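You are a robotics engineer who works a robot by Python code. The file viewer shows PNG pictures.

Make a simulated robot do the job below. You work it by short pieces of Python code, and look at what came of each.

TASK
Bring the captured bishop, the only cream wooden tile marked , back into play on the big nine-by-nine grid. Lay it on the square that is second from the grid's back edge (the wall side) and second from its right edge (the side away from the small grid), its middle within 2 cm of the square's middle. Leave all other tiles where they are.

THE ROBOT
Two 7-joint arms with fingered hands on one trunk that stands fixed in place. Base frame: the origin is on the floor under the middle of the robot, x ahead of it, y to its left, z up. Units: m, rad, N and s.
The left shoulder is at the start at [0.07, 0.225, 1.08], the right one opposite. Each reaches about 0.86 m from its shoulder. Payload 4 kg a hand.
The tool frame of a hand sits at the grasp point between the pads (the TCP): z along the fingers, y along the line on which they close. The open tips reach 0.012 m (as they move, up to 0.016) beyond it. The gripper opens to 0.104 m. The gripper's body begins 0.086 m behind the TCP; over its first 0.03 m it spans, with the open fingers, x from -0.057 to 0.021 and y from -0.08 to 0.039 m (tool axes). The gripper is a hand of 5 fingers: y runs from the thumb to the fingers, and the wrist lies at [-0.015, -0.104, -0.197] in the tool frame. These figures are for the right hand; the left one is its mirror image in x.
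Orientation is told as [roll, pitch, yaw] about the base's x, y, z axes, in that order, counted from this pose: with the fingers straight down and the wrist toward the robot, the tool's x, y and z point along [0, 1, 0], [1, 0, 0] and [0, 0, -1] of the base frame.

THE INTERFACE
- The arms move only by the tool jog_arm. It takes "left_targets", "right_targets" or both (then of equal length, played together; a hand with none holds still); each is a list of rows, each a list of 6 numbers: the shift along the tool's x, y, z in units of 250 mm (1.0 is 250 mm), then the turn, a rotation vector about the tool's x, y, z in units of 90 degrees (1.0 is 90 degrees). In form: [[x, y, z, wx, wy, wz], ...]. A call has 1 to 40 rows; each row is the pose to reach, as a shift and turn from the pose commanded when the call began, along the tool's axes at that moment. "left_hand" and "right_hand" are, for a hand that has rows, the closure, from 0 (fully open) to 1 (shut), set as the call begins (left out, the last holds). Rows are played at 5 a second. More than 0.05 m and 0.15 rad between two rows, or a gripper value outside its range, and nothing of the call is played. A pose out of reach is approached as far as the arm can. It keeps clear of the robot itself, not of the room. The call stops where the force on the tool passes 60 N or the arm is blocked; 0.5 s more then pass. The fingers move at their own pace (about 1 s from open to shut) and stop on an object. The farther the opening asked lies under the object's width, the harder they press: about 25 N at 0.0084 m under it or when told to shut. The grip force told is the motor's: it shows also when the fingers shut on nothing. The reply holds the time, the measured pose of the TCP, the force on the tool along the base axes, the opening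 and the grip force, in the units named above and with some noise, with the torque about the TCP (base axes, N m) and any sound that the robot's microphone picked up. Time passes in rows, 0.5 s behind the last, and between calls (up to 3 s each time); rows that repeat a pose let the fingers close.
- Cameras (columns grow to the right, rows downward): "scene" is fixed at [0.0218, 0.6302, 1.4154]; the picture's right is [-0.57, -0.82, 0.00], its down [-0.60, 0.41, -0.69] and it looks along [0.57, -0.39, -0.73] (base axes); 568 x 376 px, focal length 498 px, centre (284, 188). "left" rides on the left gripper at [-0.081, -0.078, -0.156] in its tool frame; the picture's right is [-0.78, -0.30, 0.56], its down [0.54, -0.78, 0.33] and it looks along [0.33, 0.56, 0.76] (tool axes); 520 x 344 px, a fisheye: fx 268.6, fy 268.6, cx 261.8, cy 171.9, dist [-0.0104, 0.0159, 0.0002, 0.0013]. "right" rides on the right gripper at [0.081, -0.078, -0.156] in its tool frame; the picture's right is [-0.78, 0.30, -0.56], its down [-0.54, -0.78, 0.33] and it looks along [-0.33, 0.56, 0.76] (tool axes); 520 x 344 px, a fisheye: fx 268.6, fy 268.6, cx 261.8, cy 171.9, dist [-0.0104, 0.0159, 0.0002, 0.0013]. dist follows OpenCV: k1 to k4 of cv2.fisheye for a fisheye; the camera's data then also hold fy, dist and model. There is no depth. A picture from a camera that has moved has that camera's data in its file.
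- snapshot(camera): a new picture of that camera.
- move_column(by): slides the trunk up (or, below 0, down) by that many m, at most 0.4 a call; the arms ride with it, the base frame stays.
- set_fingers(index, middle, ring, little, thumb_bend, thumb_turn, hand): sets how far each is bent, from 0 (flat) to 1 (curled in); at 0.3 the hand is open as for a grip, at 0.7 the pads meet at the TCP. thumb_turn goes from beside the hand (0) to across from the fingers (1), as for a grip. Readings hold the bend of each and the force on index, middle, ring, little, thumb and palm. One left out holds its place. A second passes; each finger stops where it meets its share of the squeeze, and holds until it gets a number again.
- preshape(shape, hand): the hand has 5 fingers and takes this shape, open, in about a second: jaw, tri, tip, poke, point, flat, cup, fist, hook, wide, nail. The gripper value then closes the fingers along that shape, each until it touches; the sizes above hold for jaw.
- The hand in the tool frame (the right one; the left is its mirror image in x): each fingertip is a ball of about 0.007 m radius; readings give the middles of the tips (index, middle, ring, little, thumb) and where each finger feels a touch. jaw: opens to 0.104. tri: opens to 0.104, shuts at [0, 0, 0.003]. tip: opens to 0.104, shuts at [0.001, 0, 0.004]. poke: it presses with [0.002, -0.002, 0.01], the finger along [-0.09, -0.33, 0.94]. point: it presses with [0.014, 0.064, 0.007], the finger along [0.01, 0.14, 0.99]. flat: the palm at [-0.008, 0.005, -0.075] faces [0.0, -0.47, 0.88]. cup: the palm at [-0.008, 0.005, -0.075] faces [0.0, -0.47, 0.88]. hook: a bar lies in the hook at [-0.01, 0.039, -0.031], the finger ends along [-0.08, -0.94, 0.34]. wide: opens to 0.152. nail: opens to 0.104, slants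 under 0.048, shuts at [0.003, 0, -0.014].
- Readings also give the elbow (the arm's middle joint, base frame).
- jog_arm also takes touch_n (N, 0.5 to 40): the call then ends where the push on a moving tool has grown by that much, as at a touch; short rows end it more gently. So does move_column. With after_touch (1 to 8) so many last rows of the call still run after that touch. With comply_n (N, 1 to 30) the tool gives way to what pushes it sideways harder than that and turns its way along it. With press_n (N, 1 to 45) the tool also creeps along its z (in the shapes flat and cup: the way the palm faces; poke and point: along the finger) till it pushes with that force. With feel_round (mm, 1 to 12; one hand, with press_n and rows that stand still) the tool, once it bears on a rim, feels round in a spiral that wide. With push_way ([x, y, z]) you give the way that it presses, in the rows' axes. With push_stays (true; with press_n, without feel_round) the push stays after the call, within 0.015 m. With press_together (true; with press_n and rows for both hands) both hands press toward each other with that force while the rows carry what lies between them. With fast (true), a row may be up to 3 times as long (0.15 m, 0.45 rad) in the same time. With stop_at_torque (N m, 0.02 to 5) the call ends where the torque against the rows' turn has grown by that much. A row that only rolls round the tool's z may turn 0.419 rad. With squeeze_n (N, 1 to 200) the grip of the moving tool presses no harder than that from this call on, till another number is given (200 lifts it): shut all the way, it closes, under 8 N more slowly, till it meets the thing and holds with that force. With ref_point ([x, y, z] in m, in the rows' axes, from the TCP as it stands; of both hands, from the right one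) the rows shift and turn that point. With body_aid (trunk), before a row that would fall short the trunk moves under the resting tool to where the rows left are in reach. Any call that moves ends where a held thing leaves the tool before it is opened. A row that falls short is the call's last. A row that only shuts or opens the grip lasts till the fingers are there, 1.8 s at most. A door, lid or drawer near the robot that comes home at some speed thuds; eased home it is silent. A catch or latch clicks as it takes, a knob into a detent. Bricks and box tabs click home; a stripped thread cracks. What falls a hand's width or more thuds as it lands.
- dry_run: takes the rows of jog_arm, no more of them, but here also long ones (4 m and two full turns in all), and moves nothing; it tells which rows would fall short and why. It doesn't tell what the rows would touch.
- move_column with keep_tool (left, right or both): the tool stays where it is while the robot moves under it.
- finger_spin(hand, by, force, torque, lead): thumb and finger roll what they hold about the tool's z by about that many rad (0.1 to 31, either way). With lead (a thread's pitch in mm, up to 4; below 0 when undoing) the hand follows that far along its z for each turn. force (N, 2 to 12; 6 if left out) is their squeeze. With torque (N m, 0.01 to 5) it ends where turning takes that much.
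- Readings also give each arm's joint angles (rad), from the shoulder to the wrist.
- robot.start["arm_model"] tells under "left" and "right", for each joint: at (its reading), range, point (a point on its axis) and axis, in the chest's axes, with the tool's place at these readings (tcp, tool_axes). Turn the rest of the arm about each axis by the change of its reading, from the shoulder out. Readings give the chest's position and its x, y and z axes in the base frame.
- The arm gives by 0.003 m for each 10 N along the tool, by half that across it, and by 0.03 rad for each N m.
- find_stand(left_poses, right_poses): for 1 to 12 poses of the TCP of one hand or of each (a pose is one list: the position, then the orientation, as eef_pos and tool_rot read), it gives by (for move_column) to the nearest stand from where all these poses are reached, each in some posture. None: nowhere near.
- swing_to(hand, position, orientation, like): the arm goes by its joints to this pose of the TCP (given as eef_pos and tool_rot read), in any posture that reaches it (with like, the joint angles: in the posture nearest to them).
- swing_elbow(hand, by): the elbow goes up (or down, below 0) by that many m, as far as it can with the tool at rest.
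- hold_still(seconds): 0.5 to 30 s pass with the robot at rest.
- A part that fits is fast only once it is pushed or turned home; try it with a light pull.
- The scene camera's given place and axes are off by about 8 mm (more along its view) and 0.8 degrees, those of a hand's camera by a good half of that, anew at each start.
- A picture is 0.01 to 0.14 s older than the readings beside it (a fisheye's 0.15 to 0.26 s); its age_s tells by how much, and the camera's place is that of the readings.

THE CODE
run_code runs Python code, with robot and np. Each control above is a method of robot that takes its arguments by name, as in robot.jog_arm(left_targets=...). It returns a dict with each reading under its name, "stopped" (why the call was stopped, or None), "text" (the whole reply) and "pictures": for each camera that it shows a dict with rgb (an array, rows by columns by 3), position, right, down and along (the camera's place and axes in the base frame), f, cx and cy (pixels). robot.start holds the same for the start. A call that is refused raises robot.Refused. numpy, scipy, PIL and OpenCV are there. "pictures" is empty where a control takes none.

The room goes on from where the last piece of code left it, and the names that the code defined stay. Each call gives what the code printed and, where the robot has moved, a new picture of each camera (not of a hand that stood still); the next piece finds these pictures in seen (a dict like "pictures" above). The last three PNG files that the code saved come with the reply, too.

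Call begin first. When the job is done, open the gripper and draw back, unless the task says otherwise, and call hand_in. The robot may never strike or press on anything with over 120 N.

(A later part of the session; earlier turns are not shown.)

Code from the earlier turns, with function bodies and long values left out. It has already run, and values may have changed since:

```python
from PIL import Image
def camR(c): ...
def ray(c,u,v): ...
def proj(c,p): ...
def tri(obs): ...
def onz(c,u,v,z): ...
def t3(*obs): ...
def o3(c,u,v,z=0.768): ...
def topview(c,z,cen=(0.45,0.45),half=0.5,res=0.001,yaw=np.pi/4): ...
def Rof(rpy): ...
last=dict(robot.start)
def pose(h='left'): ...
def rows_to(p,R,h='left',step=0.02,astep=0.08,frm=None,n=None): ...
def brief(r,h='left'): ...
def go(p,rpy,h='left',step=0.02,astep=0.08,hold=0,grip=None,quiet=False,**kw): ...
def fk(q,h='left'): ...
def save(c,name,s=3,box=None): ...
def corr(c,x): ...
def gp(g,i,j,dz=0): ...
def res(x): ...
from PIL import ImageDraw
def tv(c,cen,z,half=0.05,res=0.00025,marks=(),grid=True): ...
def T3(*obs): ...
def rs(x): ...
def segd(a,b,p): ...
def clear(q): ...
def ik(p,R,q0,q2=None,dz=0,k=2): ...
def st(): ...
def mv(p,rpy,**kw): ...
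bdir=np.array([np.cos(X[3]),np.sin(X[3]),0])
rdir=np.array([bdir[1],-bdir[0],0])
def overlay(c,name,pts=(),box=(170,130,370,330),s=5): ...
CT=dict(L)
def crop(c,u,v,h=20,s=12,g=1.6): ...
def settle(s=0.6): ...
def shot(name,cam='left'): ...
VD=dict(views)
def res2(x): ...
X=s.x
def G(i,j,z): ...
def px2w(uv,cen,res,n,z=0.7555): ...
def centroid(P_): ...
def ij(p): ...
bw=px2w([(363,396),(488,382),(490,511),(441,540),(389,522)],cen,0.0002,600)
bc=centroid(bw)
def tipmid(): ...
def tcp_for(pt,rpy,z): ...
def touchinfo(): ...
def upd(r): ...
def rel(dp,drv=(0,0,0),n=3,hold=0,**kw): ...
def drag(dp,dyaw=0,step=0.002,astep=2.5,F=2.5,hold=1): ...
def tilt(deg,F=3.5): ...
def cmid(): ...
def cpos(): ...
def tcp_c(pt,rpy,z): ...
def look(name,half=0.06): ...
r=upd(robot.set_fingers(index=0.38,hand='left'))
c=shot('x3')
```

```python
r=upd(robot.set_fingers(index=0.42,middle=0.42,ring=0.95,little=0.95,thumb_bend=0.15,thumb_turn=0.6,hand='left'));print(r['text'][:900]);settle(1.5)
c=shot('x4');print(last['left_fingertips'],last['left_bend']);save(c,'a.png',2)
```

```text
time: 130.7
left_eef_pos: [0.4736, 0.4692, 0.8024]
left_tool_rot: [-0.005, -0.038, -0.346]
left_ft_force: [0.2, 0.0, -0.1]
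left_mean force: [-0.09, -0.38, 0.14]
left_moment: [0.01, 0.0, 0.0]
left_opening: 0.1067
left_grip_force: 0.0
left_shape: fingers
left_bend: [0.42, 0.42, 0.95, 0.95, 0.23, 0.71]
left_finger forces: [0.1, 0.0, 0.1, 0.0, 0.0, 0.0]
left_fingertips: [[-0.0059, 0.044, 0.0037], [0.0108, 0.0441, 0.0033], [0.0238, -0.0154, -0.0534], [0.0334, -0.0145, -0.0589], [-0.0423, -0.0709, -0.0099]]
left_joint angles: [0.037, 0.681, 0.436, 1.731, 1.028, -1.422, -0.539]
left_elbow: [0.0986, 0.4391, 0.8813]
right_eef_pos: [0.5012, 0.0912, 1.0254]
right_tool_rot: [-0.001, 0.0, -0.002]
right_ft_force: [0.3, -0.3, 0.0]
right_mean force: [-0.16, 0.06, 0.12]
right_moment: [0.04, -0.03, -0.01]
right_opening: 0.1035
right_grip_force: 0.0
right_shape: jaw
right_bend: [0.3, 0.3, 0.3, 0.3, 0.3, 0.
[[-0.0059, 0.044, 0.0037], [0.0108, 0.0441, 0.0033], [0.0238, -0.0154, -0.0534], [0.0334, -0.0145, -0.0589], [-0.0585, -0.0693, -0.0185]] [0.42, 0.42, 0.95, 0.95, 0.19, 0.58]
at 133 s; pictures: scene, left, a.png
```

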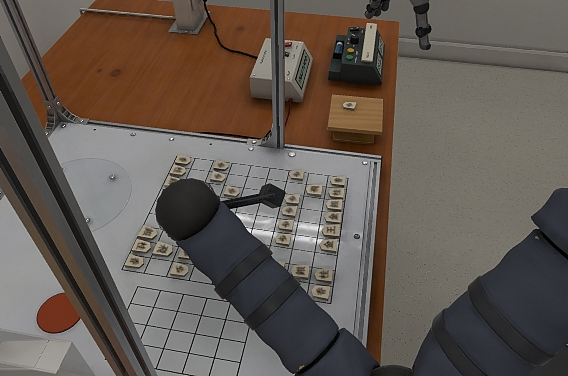

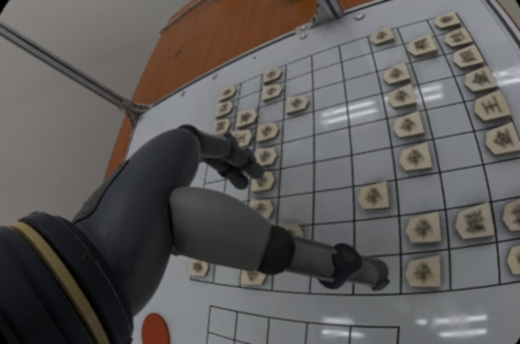

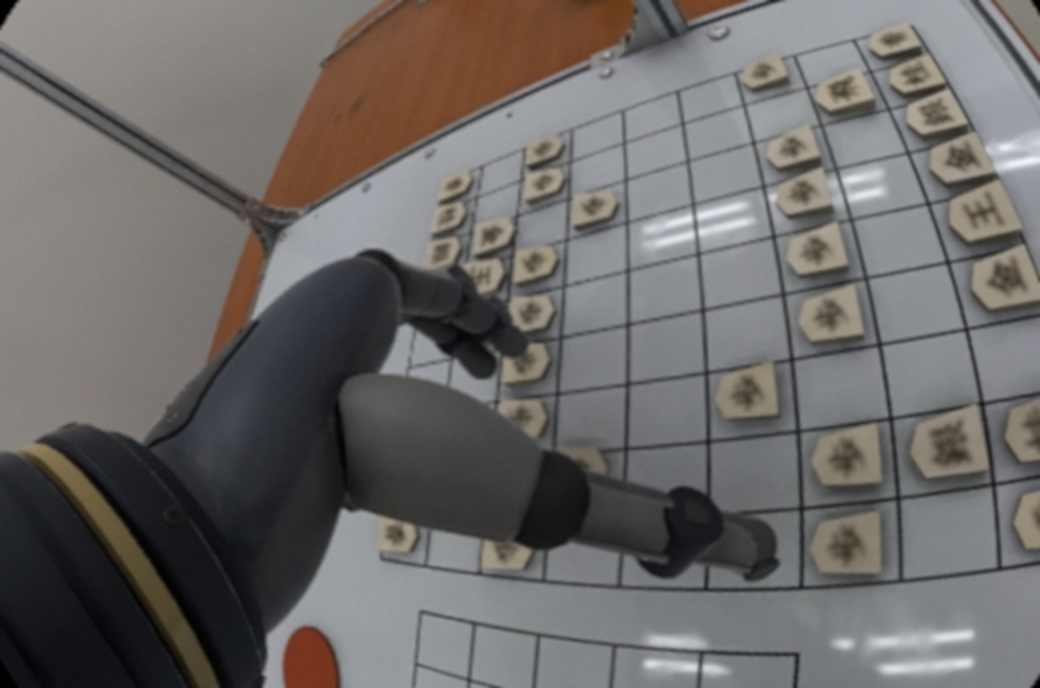

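```python
def tipmid(): return (np.array(last['left_fingertips'][0])+np.array(last['left_fingertips'][1]))/2
def cmid(): return tipmid()+np.array([0,0,0.007])
def overlay(c,name,pts=(),box=(170,100,370,300),s=5):
    cc=corr(c,X[6:12]);im=Image.fromarray(c['rgb']).crop(box);im=im.resize((im.width*s,im.height*s),Image.BICUBIC);d=ImageDraw.Draw(im)
    def px(p): return (proj(cc,p)+.5-np.array(box[:2]))*s
    p,R=pose()
    for k in(0,1):
        t=p+R@np.array(last['left_fingertips'][k]);u,v=px(t);rr=0.007/np.linalg.norm(t-cc['position'])*268.6*s
        d.ellipse([u-rr,v-rr,u+rr,v+rr],outline='lime');u2,v2=px([t[0],t[1],0.756]);d.line([u,v,u2,v2],fill='yellow')
    for q in pts:
        u,v=px(q);d.line([u-6,v,u+6,v],fill='red');d.line([u,v-6,u,v+6],fill='red')
    im.save(name)
RP=[0,0,-33]
aim=bc-0.001*bdir
r=mv(tcp_c(aim,RP,0.79),RP,step=0.01);settle();st()
r=mv(tcp_c(aim,RP,0.774),RP,step=0.004)
c=shot('x5');brief(last);st();print(cpos()-bc);overlay(c,'a.png',list(bw)+[bc])
p,R=pose()
Image.fromarray(tv(c,bc,0.756,half=0.04,res=0.0001,marks=[bc]+[p+R@np.array(last['left_fingertips'][k]) for k in(0,1)])).save('top.png')
```

```text
t 134.1 stopped None eef_pos=[0.4389, 0.5005, 0.7918] tool_rot=[0.0, -0.005, -0.576] ft_force=[0.1, 0.1, -0.1] opening=0.1128 grip_force=0.1 finger forces=[0.1, 0.0, 0.0, 0.0, 0.0, 0.0] elbow=[0.0832, 0.4618, 0.8979]
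q [-0.021  0.757  0.496  1.614  1.215 -1.496 -0.845] clear 0.118 chest [0.0003, 0.0003, 1.1305] tips [-0.0059, 0.044, 0.0037] [-0.0585, -0.0693, -0.0185]
t 136.1 stopped None eef_pos=[0.4373, 0.4989, 0.7717] tool_rot=[0.001, -0.003, -0.573] ft_force=[0.3, -0.5, 0.2] opening=0.1128 grip_force=0.2 finger forces=[0.0, 0.0, 0.0, 0.0, 0.1, 0.1] elbow=[0.0796, 0.4552, 0.8912]
t 136.7 stopped None eef_pos=[0.4372, 0.4987, 0.7718] tool_rot=[0.001, -0.003, -0.573] ft_force=[0.1, -0.2, 1.0] opening=0.113 grip_force=0.0 finger forces=[0.0, 0.0, 0.0, 0.0, 0.0, 0.0] elbow=[0.0796, 0.4552, 0.8912]
q [-0.031  0.735  0.48   1.595  1.199 -1.463 -0.873] clear 0.121 chest [0.0003, 0.0003, 1.1305] tips [-0.0059, 0.044, 0.0037] [-0.0585, -0.0693, -0.0185]
[-0.0021 -0.0014  0.0059]
at 137 s; pictures: scene, left, a.png, top.png
```

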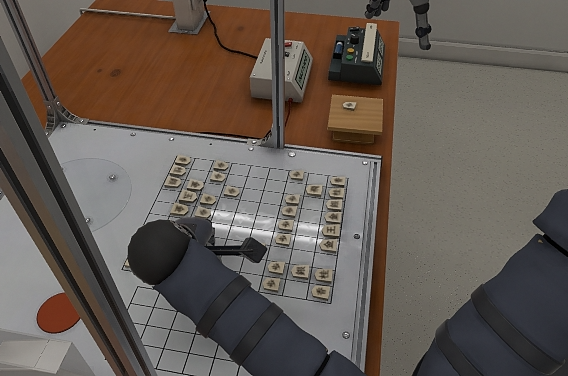

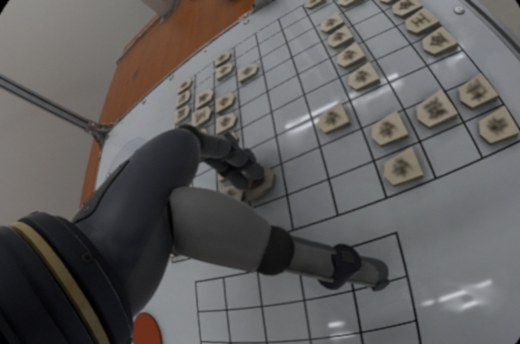

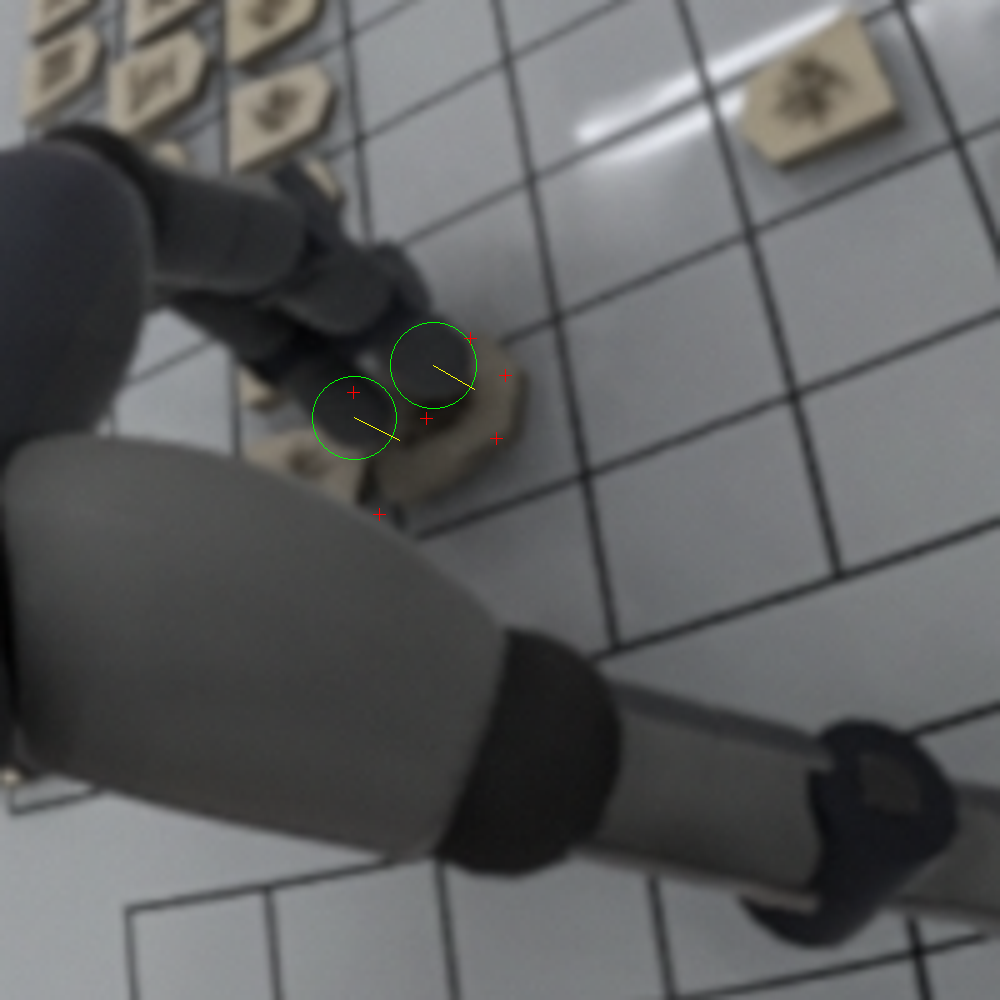

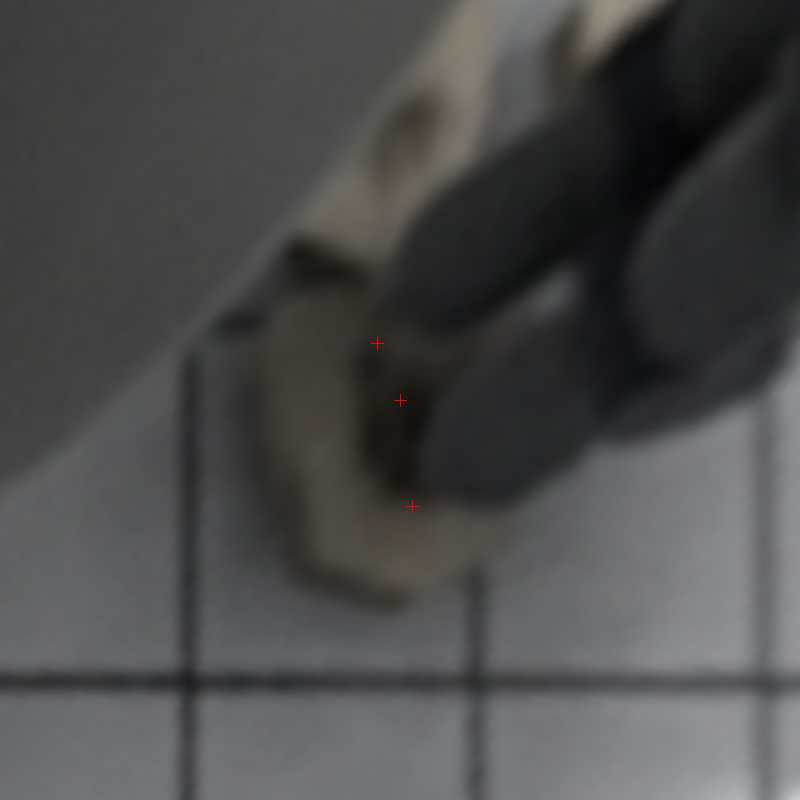

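```python
r=rel([0,0,-0.002],n=2);r=rel([0,0,0],n=1,hold=7,press_n=3);brief(r);touchinfo()
settle();touchinfo();print(cpos()-bc,last['left_fingertips'])
if max(last['left_finger forces'])>0.8:
    r=drag(-0.010*bdir,0,F=3.5)
c=look('x6')
```

```text
t 139.6 stopped None eef_pos=[0.4387, 0.4989, 0.7714] tool_rot=[0.005, -0.008, -0.576] ft_force=[-0.8, -0.8, 4.3] opening=0.1131 grip_force=2.3 finger forces=[0.0, 4.8, 0.0, 0.0, 0.0, 0.0] elbow=[0.0823, 0.453, 0.8946]
touch [None, [0.0154, 0.044, 0.0135], None, None, None] ff [0.0, 4.8, 0.0, 0.0, 0.0, 0.0] F [-0.8, -0.8, 4.3]
touch None ff [0.0, 0.0, 0.0, 0.0, 0.0, 0.1] F [0.0, -0.7, -0.1]
[-0.     -0.0034  0.0026] [[-0.0059, 0.044, 0.0037], [0.0093, 0.0449, 0.0024], [0.0238, -0.0154, -0.0534], [0.0334, -0.0145, -0.0589], [-0.0585, -0.0693, -0.0185]]
touch [None, [0.0181, 0.0396, 0.0127], None, None, None] ff [0.0, 4.4, 0.1, 0.0, 0.0, 0.0] F [-0.4, -1.3, 5.2]
contact ij [3.3593 7.3919] rot [  0.1719  -0.3438 -32.8878]
at 141 s; pictures: scene, top.png
```

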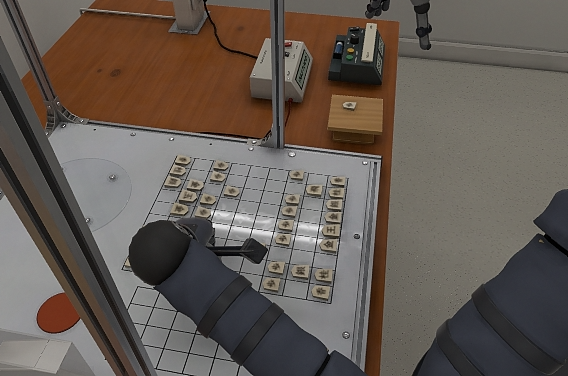

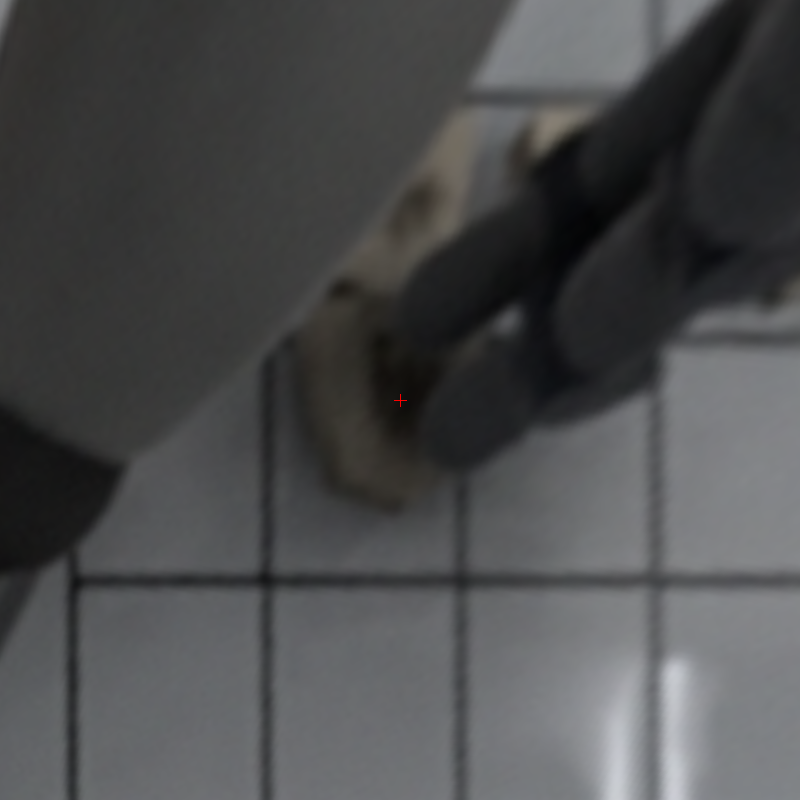

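```python
r=rel([0,0,0.005],n=3);r=rel([0,0,0.02],n=3);settle();brief(last)
r=mv(tcp_c(bc+0.04*bdir+0.01*rdir,RP,0.80),RP,step=0.01)
c=shot('x7');st();print(last['left_fingertips']);save(c,'a.png',6,box=(190,120,330,240))
Image.fromarray(np.hstack([tv(k,bc,0.756,half=0.05,res=0.0002,marks=[bc]) for k in (VD['x1'],c)])).save('top.png')
```

```text
t 143.6 stopped None eef_pos=[0.438, 0.4986, 0.7941] tool_rot=[0.002, 0.0, -0.575] ft_force=[0.5, 0.5, -0.4] opening=0.1126 grip_force=0.1 finger forces=[0.0, 0.0, 0.0, 0.0, 0.0, 0.0] elbow=[0.0827, 0.4574, 0.897]
t 145.0 stopped None eef_pos=[0.4756, 0.5219, 0.8007] tool_rot=[0.0, 0.002, -0.575] ft_force=[0.1, 0.3, 0.5] opening=0.1126 grip_force=0.1 finger forces=[0.0, 0.0, 0.1, 0.1, 0.0, 0.0] elbow=[0.1199, 0.4728, 0.9174]
q [ 0.148  0.813  0.38   1.445  1.213 -1.487 -0.883] clear 0.117 chest [0.001, -0.0002, 1.1302] tips [-0.0059, 0.044, 0.0037] [-0.0585, -0.0693, -0.0185]
[[-0.0059, 0.044, 0.0037], [0.0108, 0.0443, 0.0046], [0.0238, -0.0154, -0.0534], [0.0334, -0.0145, -0.0589], [-0.0585, -0.0693, -0.0185]]
at 146 s; pictures: scene, left, a.png, top.png
```

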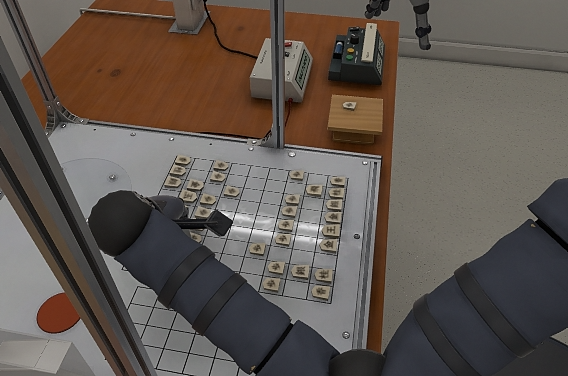

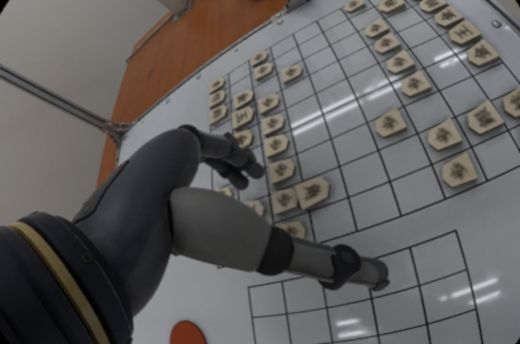

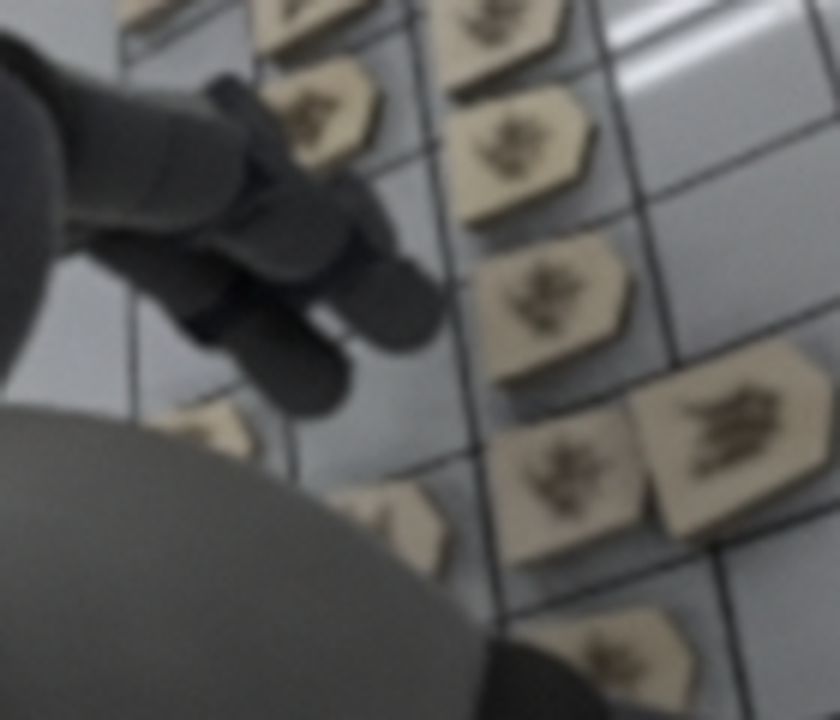

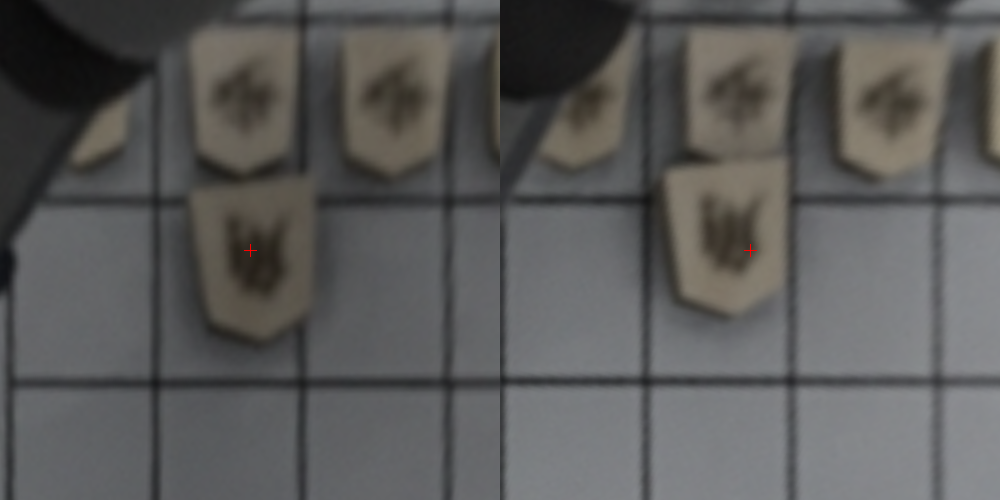

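```python
r=mv(tcp_c(bc+0.03*bdir+0.03*rdir,[0,0,-25],0.82),[0,0,-25],step=0.012)
r=upd(robot.preshape(shape='point',hand='left'));settle(1.5);print(last['left_fingertips'],last['left_bend'])
def tipmid(): return np.array(last['left_fingertips'][0])
c=shot('x8');st();print(last['left_fingertips']);save(c,'a.png',2)
Image.fromarray(tv(c,bc,0.7565,half=0.04,res=0.0001,marks=[bc])).save('top.png')
```

```text
t 146.6 stopped None eef_pos=[0.4783, 0.4924, 0.8203] tool_rot=[-0.006, 0.005, -0.446] ft_force=[-0.3, -0.7, 0.4] opening=0.1126 grip_force=0.0 finger forces=[0.0, 0.1, 0.0, 0.1, 0.0, 0.1] elbow=[0.1131, 0.4634, 0.9057]
[[-0.0147, 0.0619, 0.0005], [0.0105, -0.0068, -0.0571], [0.0252, -0.0098, -0.0629], [0.0369, -0.0104, -0.0676], [-0.0167, 0.0312, -0.0271]] [0.29, 1.0, 1.0, 1.0, 0.99, 0.87]
q [ 0.117  0.784  0.387  1.613  1.127 -1.478 -0.635] clear 0.137 chest [0.001, -0.0003, 1.1302] tips [-0.0147, 0.0619, 0.0005] [-0.0167, 0.0312, -0.0271]
[[-0.0147, 0.0619, 0.0005], [0.0105, -0.0068, -0.0571], [0.0252, -0.0098, -0.0629], [0.0369, -0.0104, -0.0676], [-0.0167, 0.0312, -0.0271]]
at 150 s; pictures: scene, left, a.png, top.png
```

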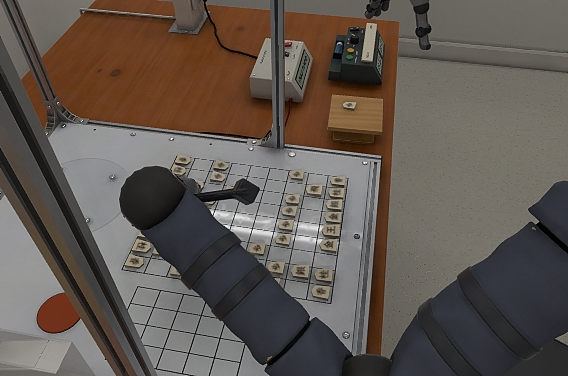

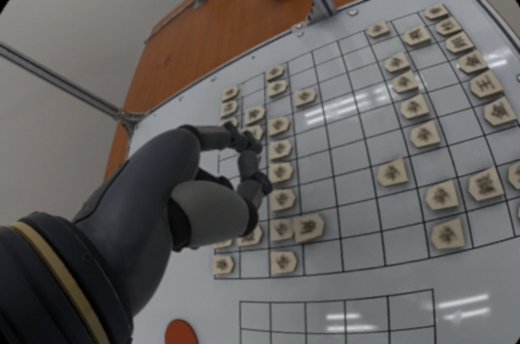

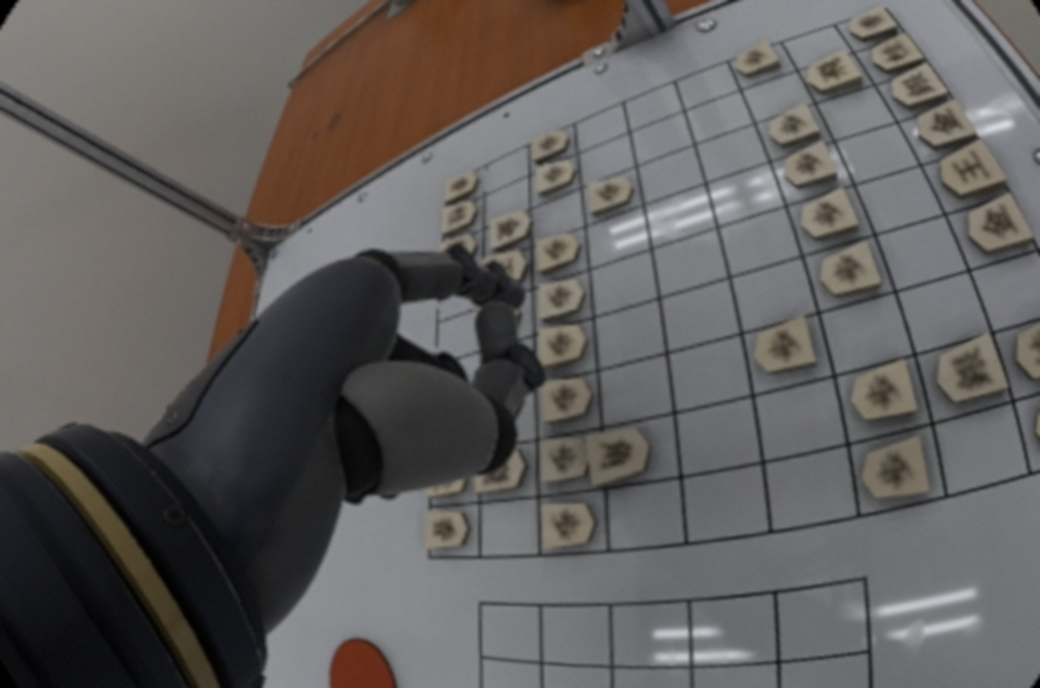

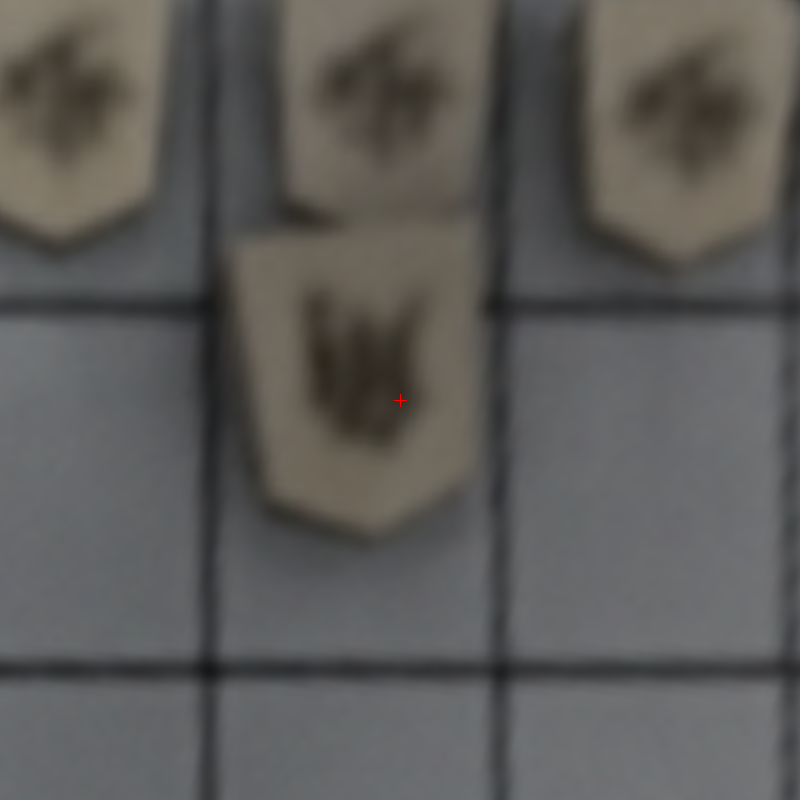

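```python
bc2=bc-0.0037*rdir+0.003*bdir
RP=[0,0,-25];aim=bc2-0.001*bdir
r=mv(tcp_c(aim,RP,0.785),RP,step=0.01);settle();st()
r=mv(tcp_c(aim,RP,0.771),RP,step=0.004);settle();print(cpos()-aim)
e=aim-cpos()
if np.linalg.norm(e[:2])>0.001: r=rel([e[0],e[1],0]);settle();print(cpos()-aim)
r=rel([0,0,0],n=1,hold=9,press_n=3,push_way=[0,0,1]);brief(r);touchinfo()
c=look('x9',0.05);print(cpos()-aim,last['left_fingertips'][0]);save(c,'a.png',6,box=(200,100,320,210))
```

```text
t 152.2 stopped None eef_pos=[0.4264, 0.5224, 0.783] tool_rot=[-0.001, -0.004, -0.436] ft_force=[-0.2, 0.4, -0.4] opening=0.0 grip_force=0.1 finger forces=[0.1, 0.1, 0.0, 0.0, 0.1, 0.1] elbow=[0.0665, 0.4538, 0.8954]
q [-0.094  0.74   0.564  1.634  1.164 -1.431 -0.764] clear 0.108 chest [0.001, -0.0002, 1.1302] tips [-0.0147, 0.0619, 0.0005] [-0.0167, 0.0312, -0.0271]
t 153.8 stopped None eef_pos=[0.4271, 0.5207, 0.7717] tool_rot=[-0.003, 0.003, -0.44] ft_force=[0.4, 1.2, -0.1] opening=0.0 grip_force=0.1 finger forces=[0.0, 0.1, 0.1, 0.0, 0.1, 0.1] elbow=[0.0636, 0.454, 0.8907]
[ 0.0004 -0.0014  0.0089]
[-0.0002  0.0015  0.0076]
t 158.0 stopped None eef_pos=[0.4271, 0.5223, 0.7627] tool_rot=[-0.005, -0.004, -0.44] ft_force=[0.1, 0.0, 2.3] opening=0.0 grip_force=0.1 finger forces=[2.4, 0.0, 0.0, 0.0, 0.0, 0.0] elbow=[0.0631, 0.4496, 0.8897]
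touch [[-0.0119, 0.066, 0.0048], None, None, None, None] ff [2.4, 0.0, 0.0, 0.0, 0.0, 0.0] F [0.1, 0.0, 2.3]
touch [[-0.0117, 0.0661, 0.0051], None, None, None, None] ff [2.5, 0.0, 0.0, 0.0, 0.0, 0.0] F [-1.0, -0.8, 2.5]
contact ij [3.2416 7.5144] rot [ -0.2865  -0.3438 -25.2101]
[0.0017 0.001  0.0009] [-0.0135, 0.0627, -0.0005]
at 159 s; pictures: scene, left, top.png, a.png
```

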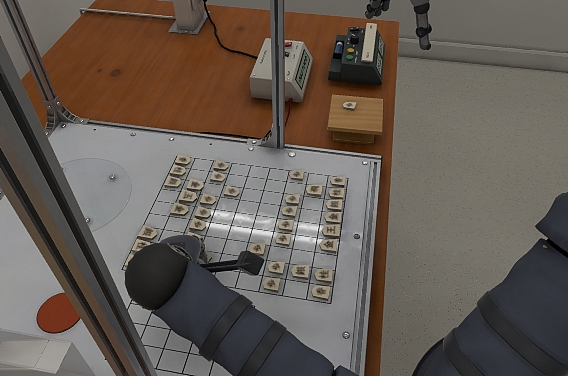

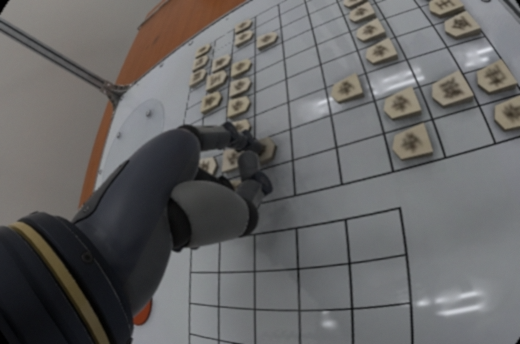

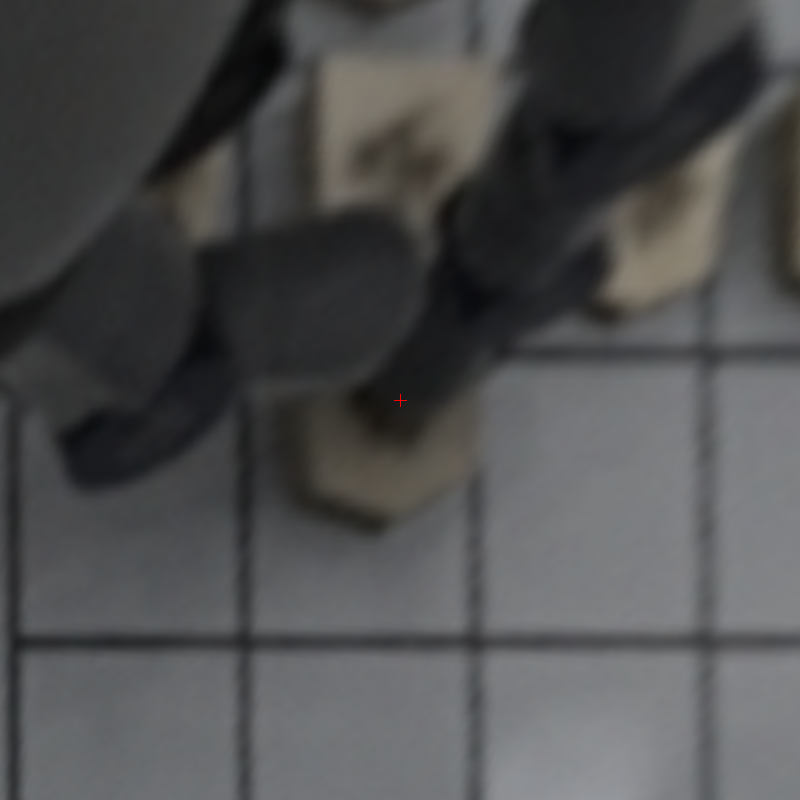

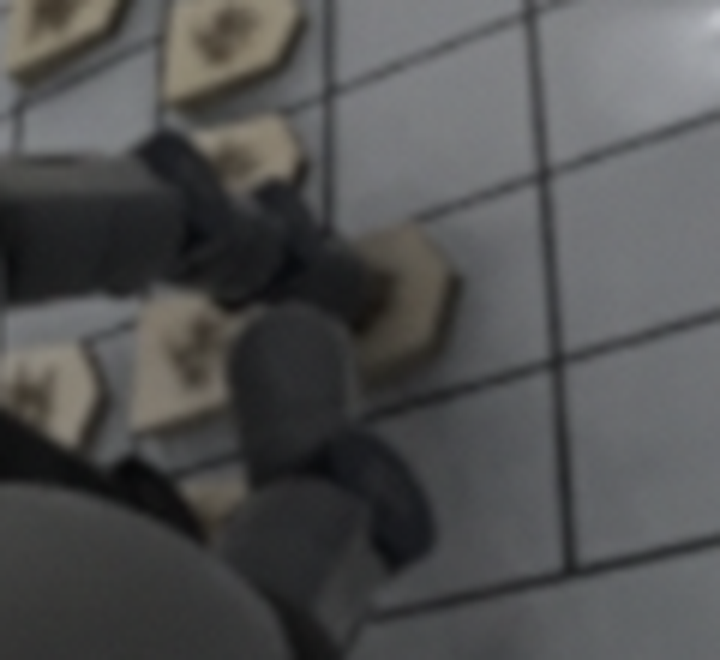

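```python
def drag(dp,dyaw=0,step=0.002,astep=2.5,F=3,hold=1):
    n=int(max(1,np.ceil(max(np.linalg.norm(dp)/step,abs(dyaw)/astep))))
    r=rel(dp,(0,0,dyaw),n=n,hold=hold,press_n=F,push_way=[0,0,1],ref_point=list(map(float,cmid())));brief(r);touchinfo();return r
r=drag(-0.010*bdir)
c=look('x10',0.05);print(last['left_fingertips'][0])
```

```text
t 160.3 stopped None eef_pos=[0.4193, 0.5156, 0.7605] tool_rot=[-0.007, -0.006, -0.44] ft_force=[-0.1, -0.4, 3.3] opening=0.0959 grip_force=0.1 finger forces=[2.4, 0.1, 0.0, 0.0, 0.0, 0.1] elbow=[0.0582, 0.4478, 0.884]
touch [[-0.0118, 0.0652, 0.0052], None, None, None, None] ff [2.4, 0.1, 0.0, 0.0, 0.0, 0.1] F [-0.1, -0.4, 3.3]
touch [[-0.013, 0.065, 0.0061], None, None, None, None] ff [2.7, 0.0, 0.0, 0.0, 0.1, 0.0] F [-0.7, -0.1, 3.2]
contact ij [3.5556 7.5389] rot [ -0.4011  -0.3438 -25.2101]
[-0.0148, 0.0626, -0.0001]
at 161 s; pictures: scene, left, top.png
```

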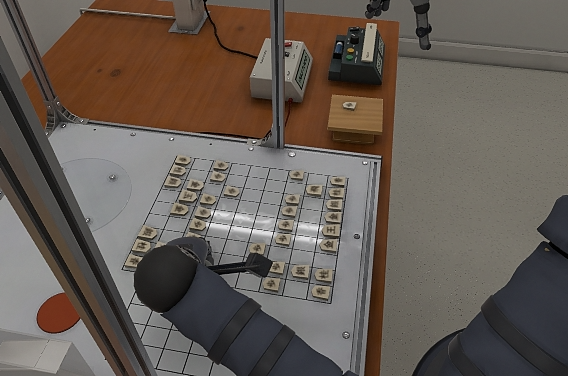

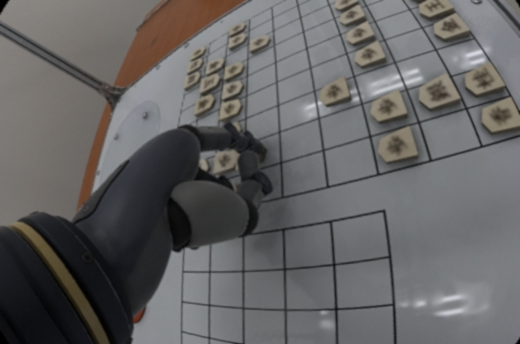

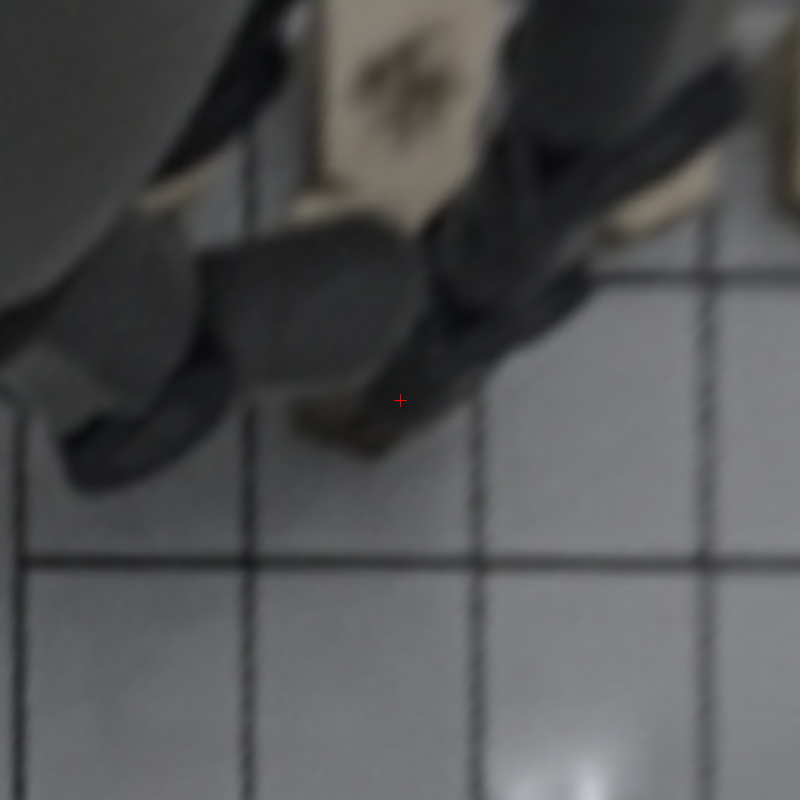

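```python
r=rel([0,0,0.005],n=3);r=rel([0,0,0.015],n=3);settle();brief(last)
r=mv([0.50,0.52,0.785],[0,0,-40],step=0.012);st()
c=shot('y1');u,v=proj(corr(c,X[6:12]),bc2).astype(int);save(c,'a.png',10,box=(u-50,v-45,u+50,v+45));print(u,v)
r=mv([0.49,0.56,0.785],[0,0,30],step=0.012);st()
c=shot('y2');u,v=proj(corr(c,X[6:12]),bc2).astype(int);save(c,'b.png',10,box=(u-50,v-45,u+50,v+45));print(u,v)
Image.fromarray(np.hstack([tv(VD[k],bc2,0.7565,half=0.03,res=0.0001,marks=[bc2]) for k in('y1','y2')])).save('top.png')
```

```text
t 163.6 stopped None eef_pos=[0.4198, 0.5166, 0.78] tool_rot=[-0.004, 0.0, -0.44] ft_force=[0.4, 0.4, 0.0] opening=0.0 grip_force=0.1 finger forces=[0.1, 0.0, 0.0, 0.1, 0.0, 0.0] elbow=[0.0565, 0.4537, 0.892]
t 165.4 stopped None eef_pos=[0.4998, 0.5178, 0.7851] tool_rot=[-0.001, -0.001, -0.695] ft_force=[0.5, 0.3, 0.0] opening=0.0 grip_force=0.1 finger forces=[0.1, 0.0, 0.0, 0.1, 0.0, 0.0] elbow=[0.1524, 0.468, 0.9237]
q [ 0.29   0.822  0.243  1.283  1.244 -1.489 -1.033] clear 0.127 chest [0.0011, -0.0002, 1.1302] tips [-0.0137, 0.0635, 0.0] [-0.0167, 0.0312, -0.0271]
326 197
t 169.6 stopped None eef_pos=[0.4895, 0.5615, 0.7852] tool_rot=[0.004, -0.005, 0.52] ft_force=[-1.1, -0.7, 0.0] opening=0.0 grip_force=0.1 finger forces=[0.0, 0.0, 0.0, 0.1, 0.1, 0.0] elbow=[0.1154, 0.4284, 0.8716]
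q [ 0.106  0.642  0.401  1.66   0.436 -1.349  0.22 ] clear 0.169 chest [0.0011, -0.0003, 1.1302] tips [-0.0137, 0.0635, 0.0] [-0.0167, 0.0312, -0.0271]
379 247
at 170 s; pictures: scene, left, a.png, b.png, top.png
```

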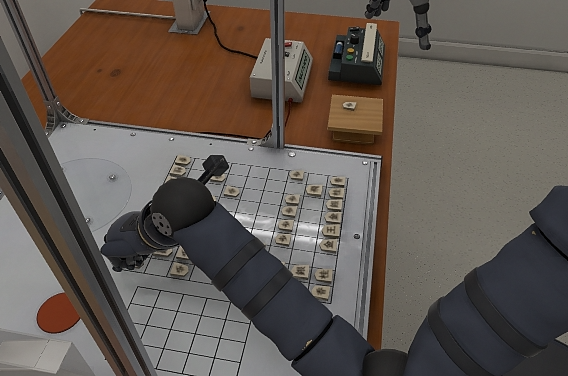

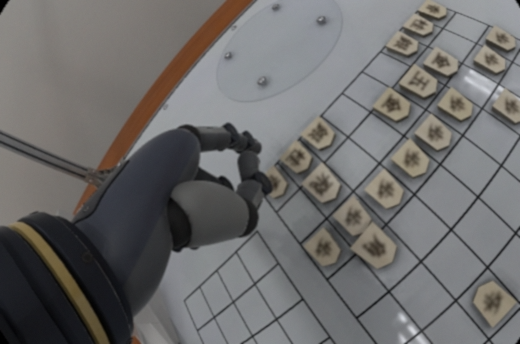

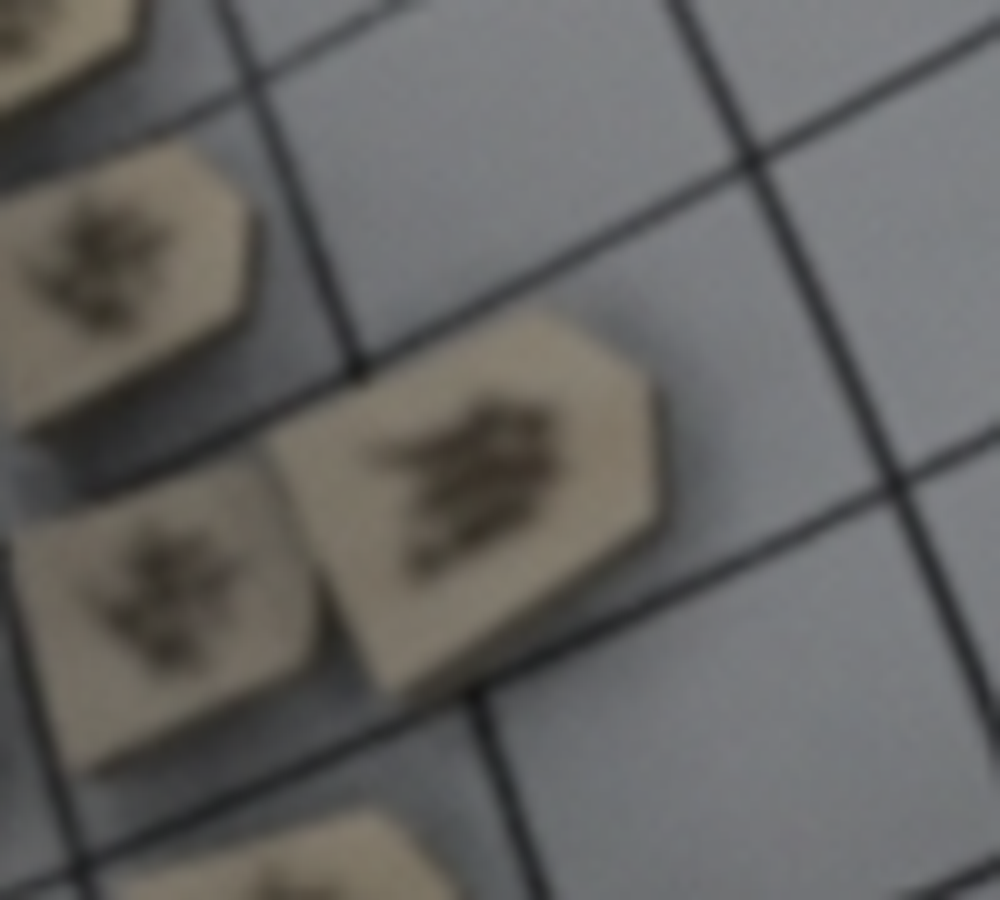

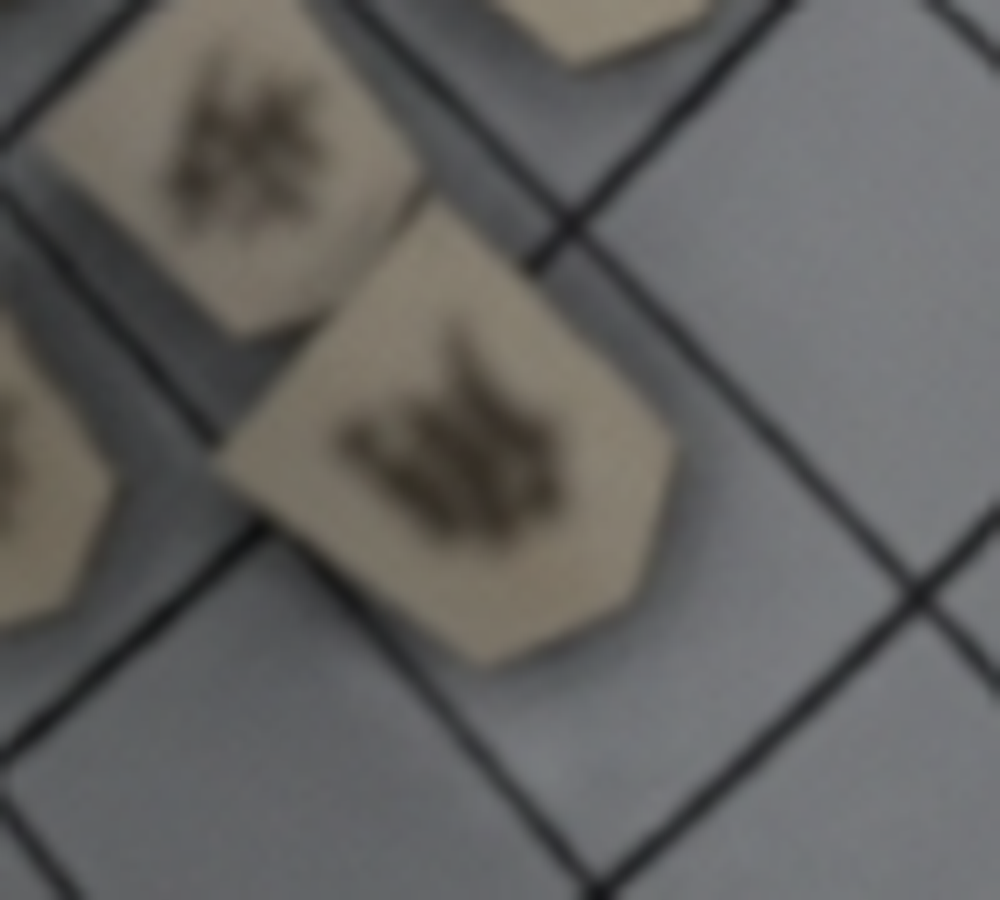

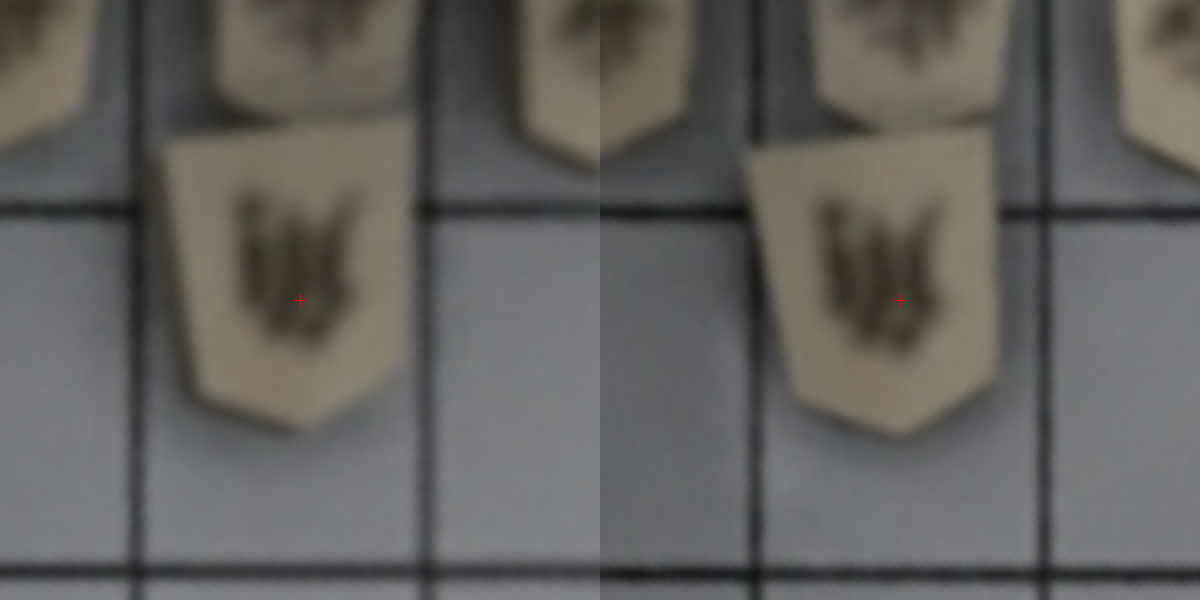

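```python
bc3=px2w([(287,268)],bc2,0.0001,600)[0];print(bc3,ij(bc3))
CTc=corr(CT,X[6:12]);o,d=ray(CTc,268,188)
for x in(-0.02,-0.025,-0.03):print('thumb knuckle edge',o+d*(x-o[0])/d[0])
def cpos():
    p,R=pose();return p+R@tipmid()-[0,0,0.007]
def tcp_ball(pt,rpy,h):
    return np.array([pt[0],pt[1],h+0.007])-Rof(np.radians(rpy))@tipmid()
RP=[0,-12,-3]
r=mv(tcp_ball(bc3+0.03*rdir,[0,-4,10],0.79),[0,-4,10],step=0.012);st()
r=mv(tcp_ball(bc3,RP,0.78),RP,step=0.01);settle();st()
c=look('y3',0.05);print(cpos()-bc3)
c=robot.snapshot(camera='right')['pictures']['right'];save(c,'a.png',2)
```

```text
[0.4786 0.4862 0.7555] [3.1809 7.5732]
thumb knuckle edge [-0.02   0.011 -0.017]
thumb knuckle edge [-0.025   0.0036 -0.0285]
thumb knuckle edge [-0.03   -0.0038 -0.04  ]
t 172.5 stopped None eef_pos=[0.434, 0.4684, 0.791] tool_rot=[-0.005, -0.069, 0.178] ft_force=[0.6, 0.5, -0.3] opening=0.0 grip_force=0.1 finger forces=[0.1, 0.0, 0.1, 0.0, 0.0, 0.0] elbow=[0.035, 0.408, 0.8593]
q [-0.188  0.557  0.503  2.025  0.639 -1.316  0.024] clear 0.196 chest [0.0008, -0.0004, 1.1307] tips [-0.0137, 0.0635, 0.0] [-0.0167, 0.0312, -0.0271]
t 174.0 stopped None eef_pos=[0.4178, 0.5024, 0.7743] tool_rot=[0.002, -0.208, -0.054] ft_force=[-0.1, 0.2, -0.4] opening=0.0 grip_force=0.2 finger forces=[0.0, 0.0, 0.0, 0.1, 0.0, 0.0] elbow=[-0.0064, 0.4118, 0.8709]
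q [-0.333  0.572  0.648  1.888  1.011 -1.079 -0.422] clear 0.135 chest [0.001, -0.0003, 1.1307] tips [-0.0137, 0.0635, 0.0] [-0.0167, 0.0312, -0.0271]
touch None ff [0.0, 0.0, 0.0, 0.0, 0.0, 0.0] F [0.0, -0.3, -0.1]
contact ij [3.1901 7.5291] rot [  0.1146 -11.631   -3.1513]
[ 0.0007 -0.0012  0.0247]
at 175 s; pictures: scene, left, top.png, a.png
```

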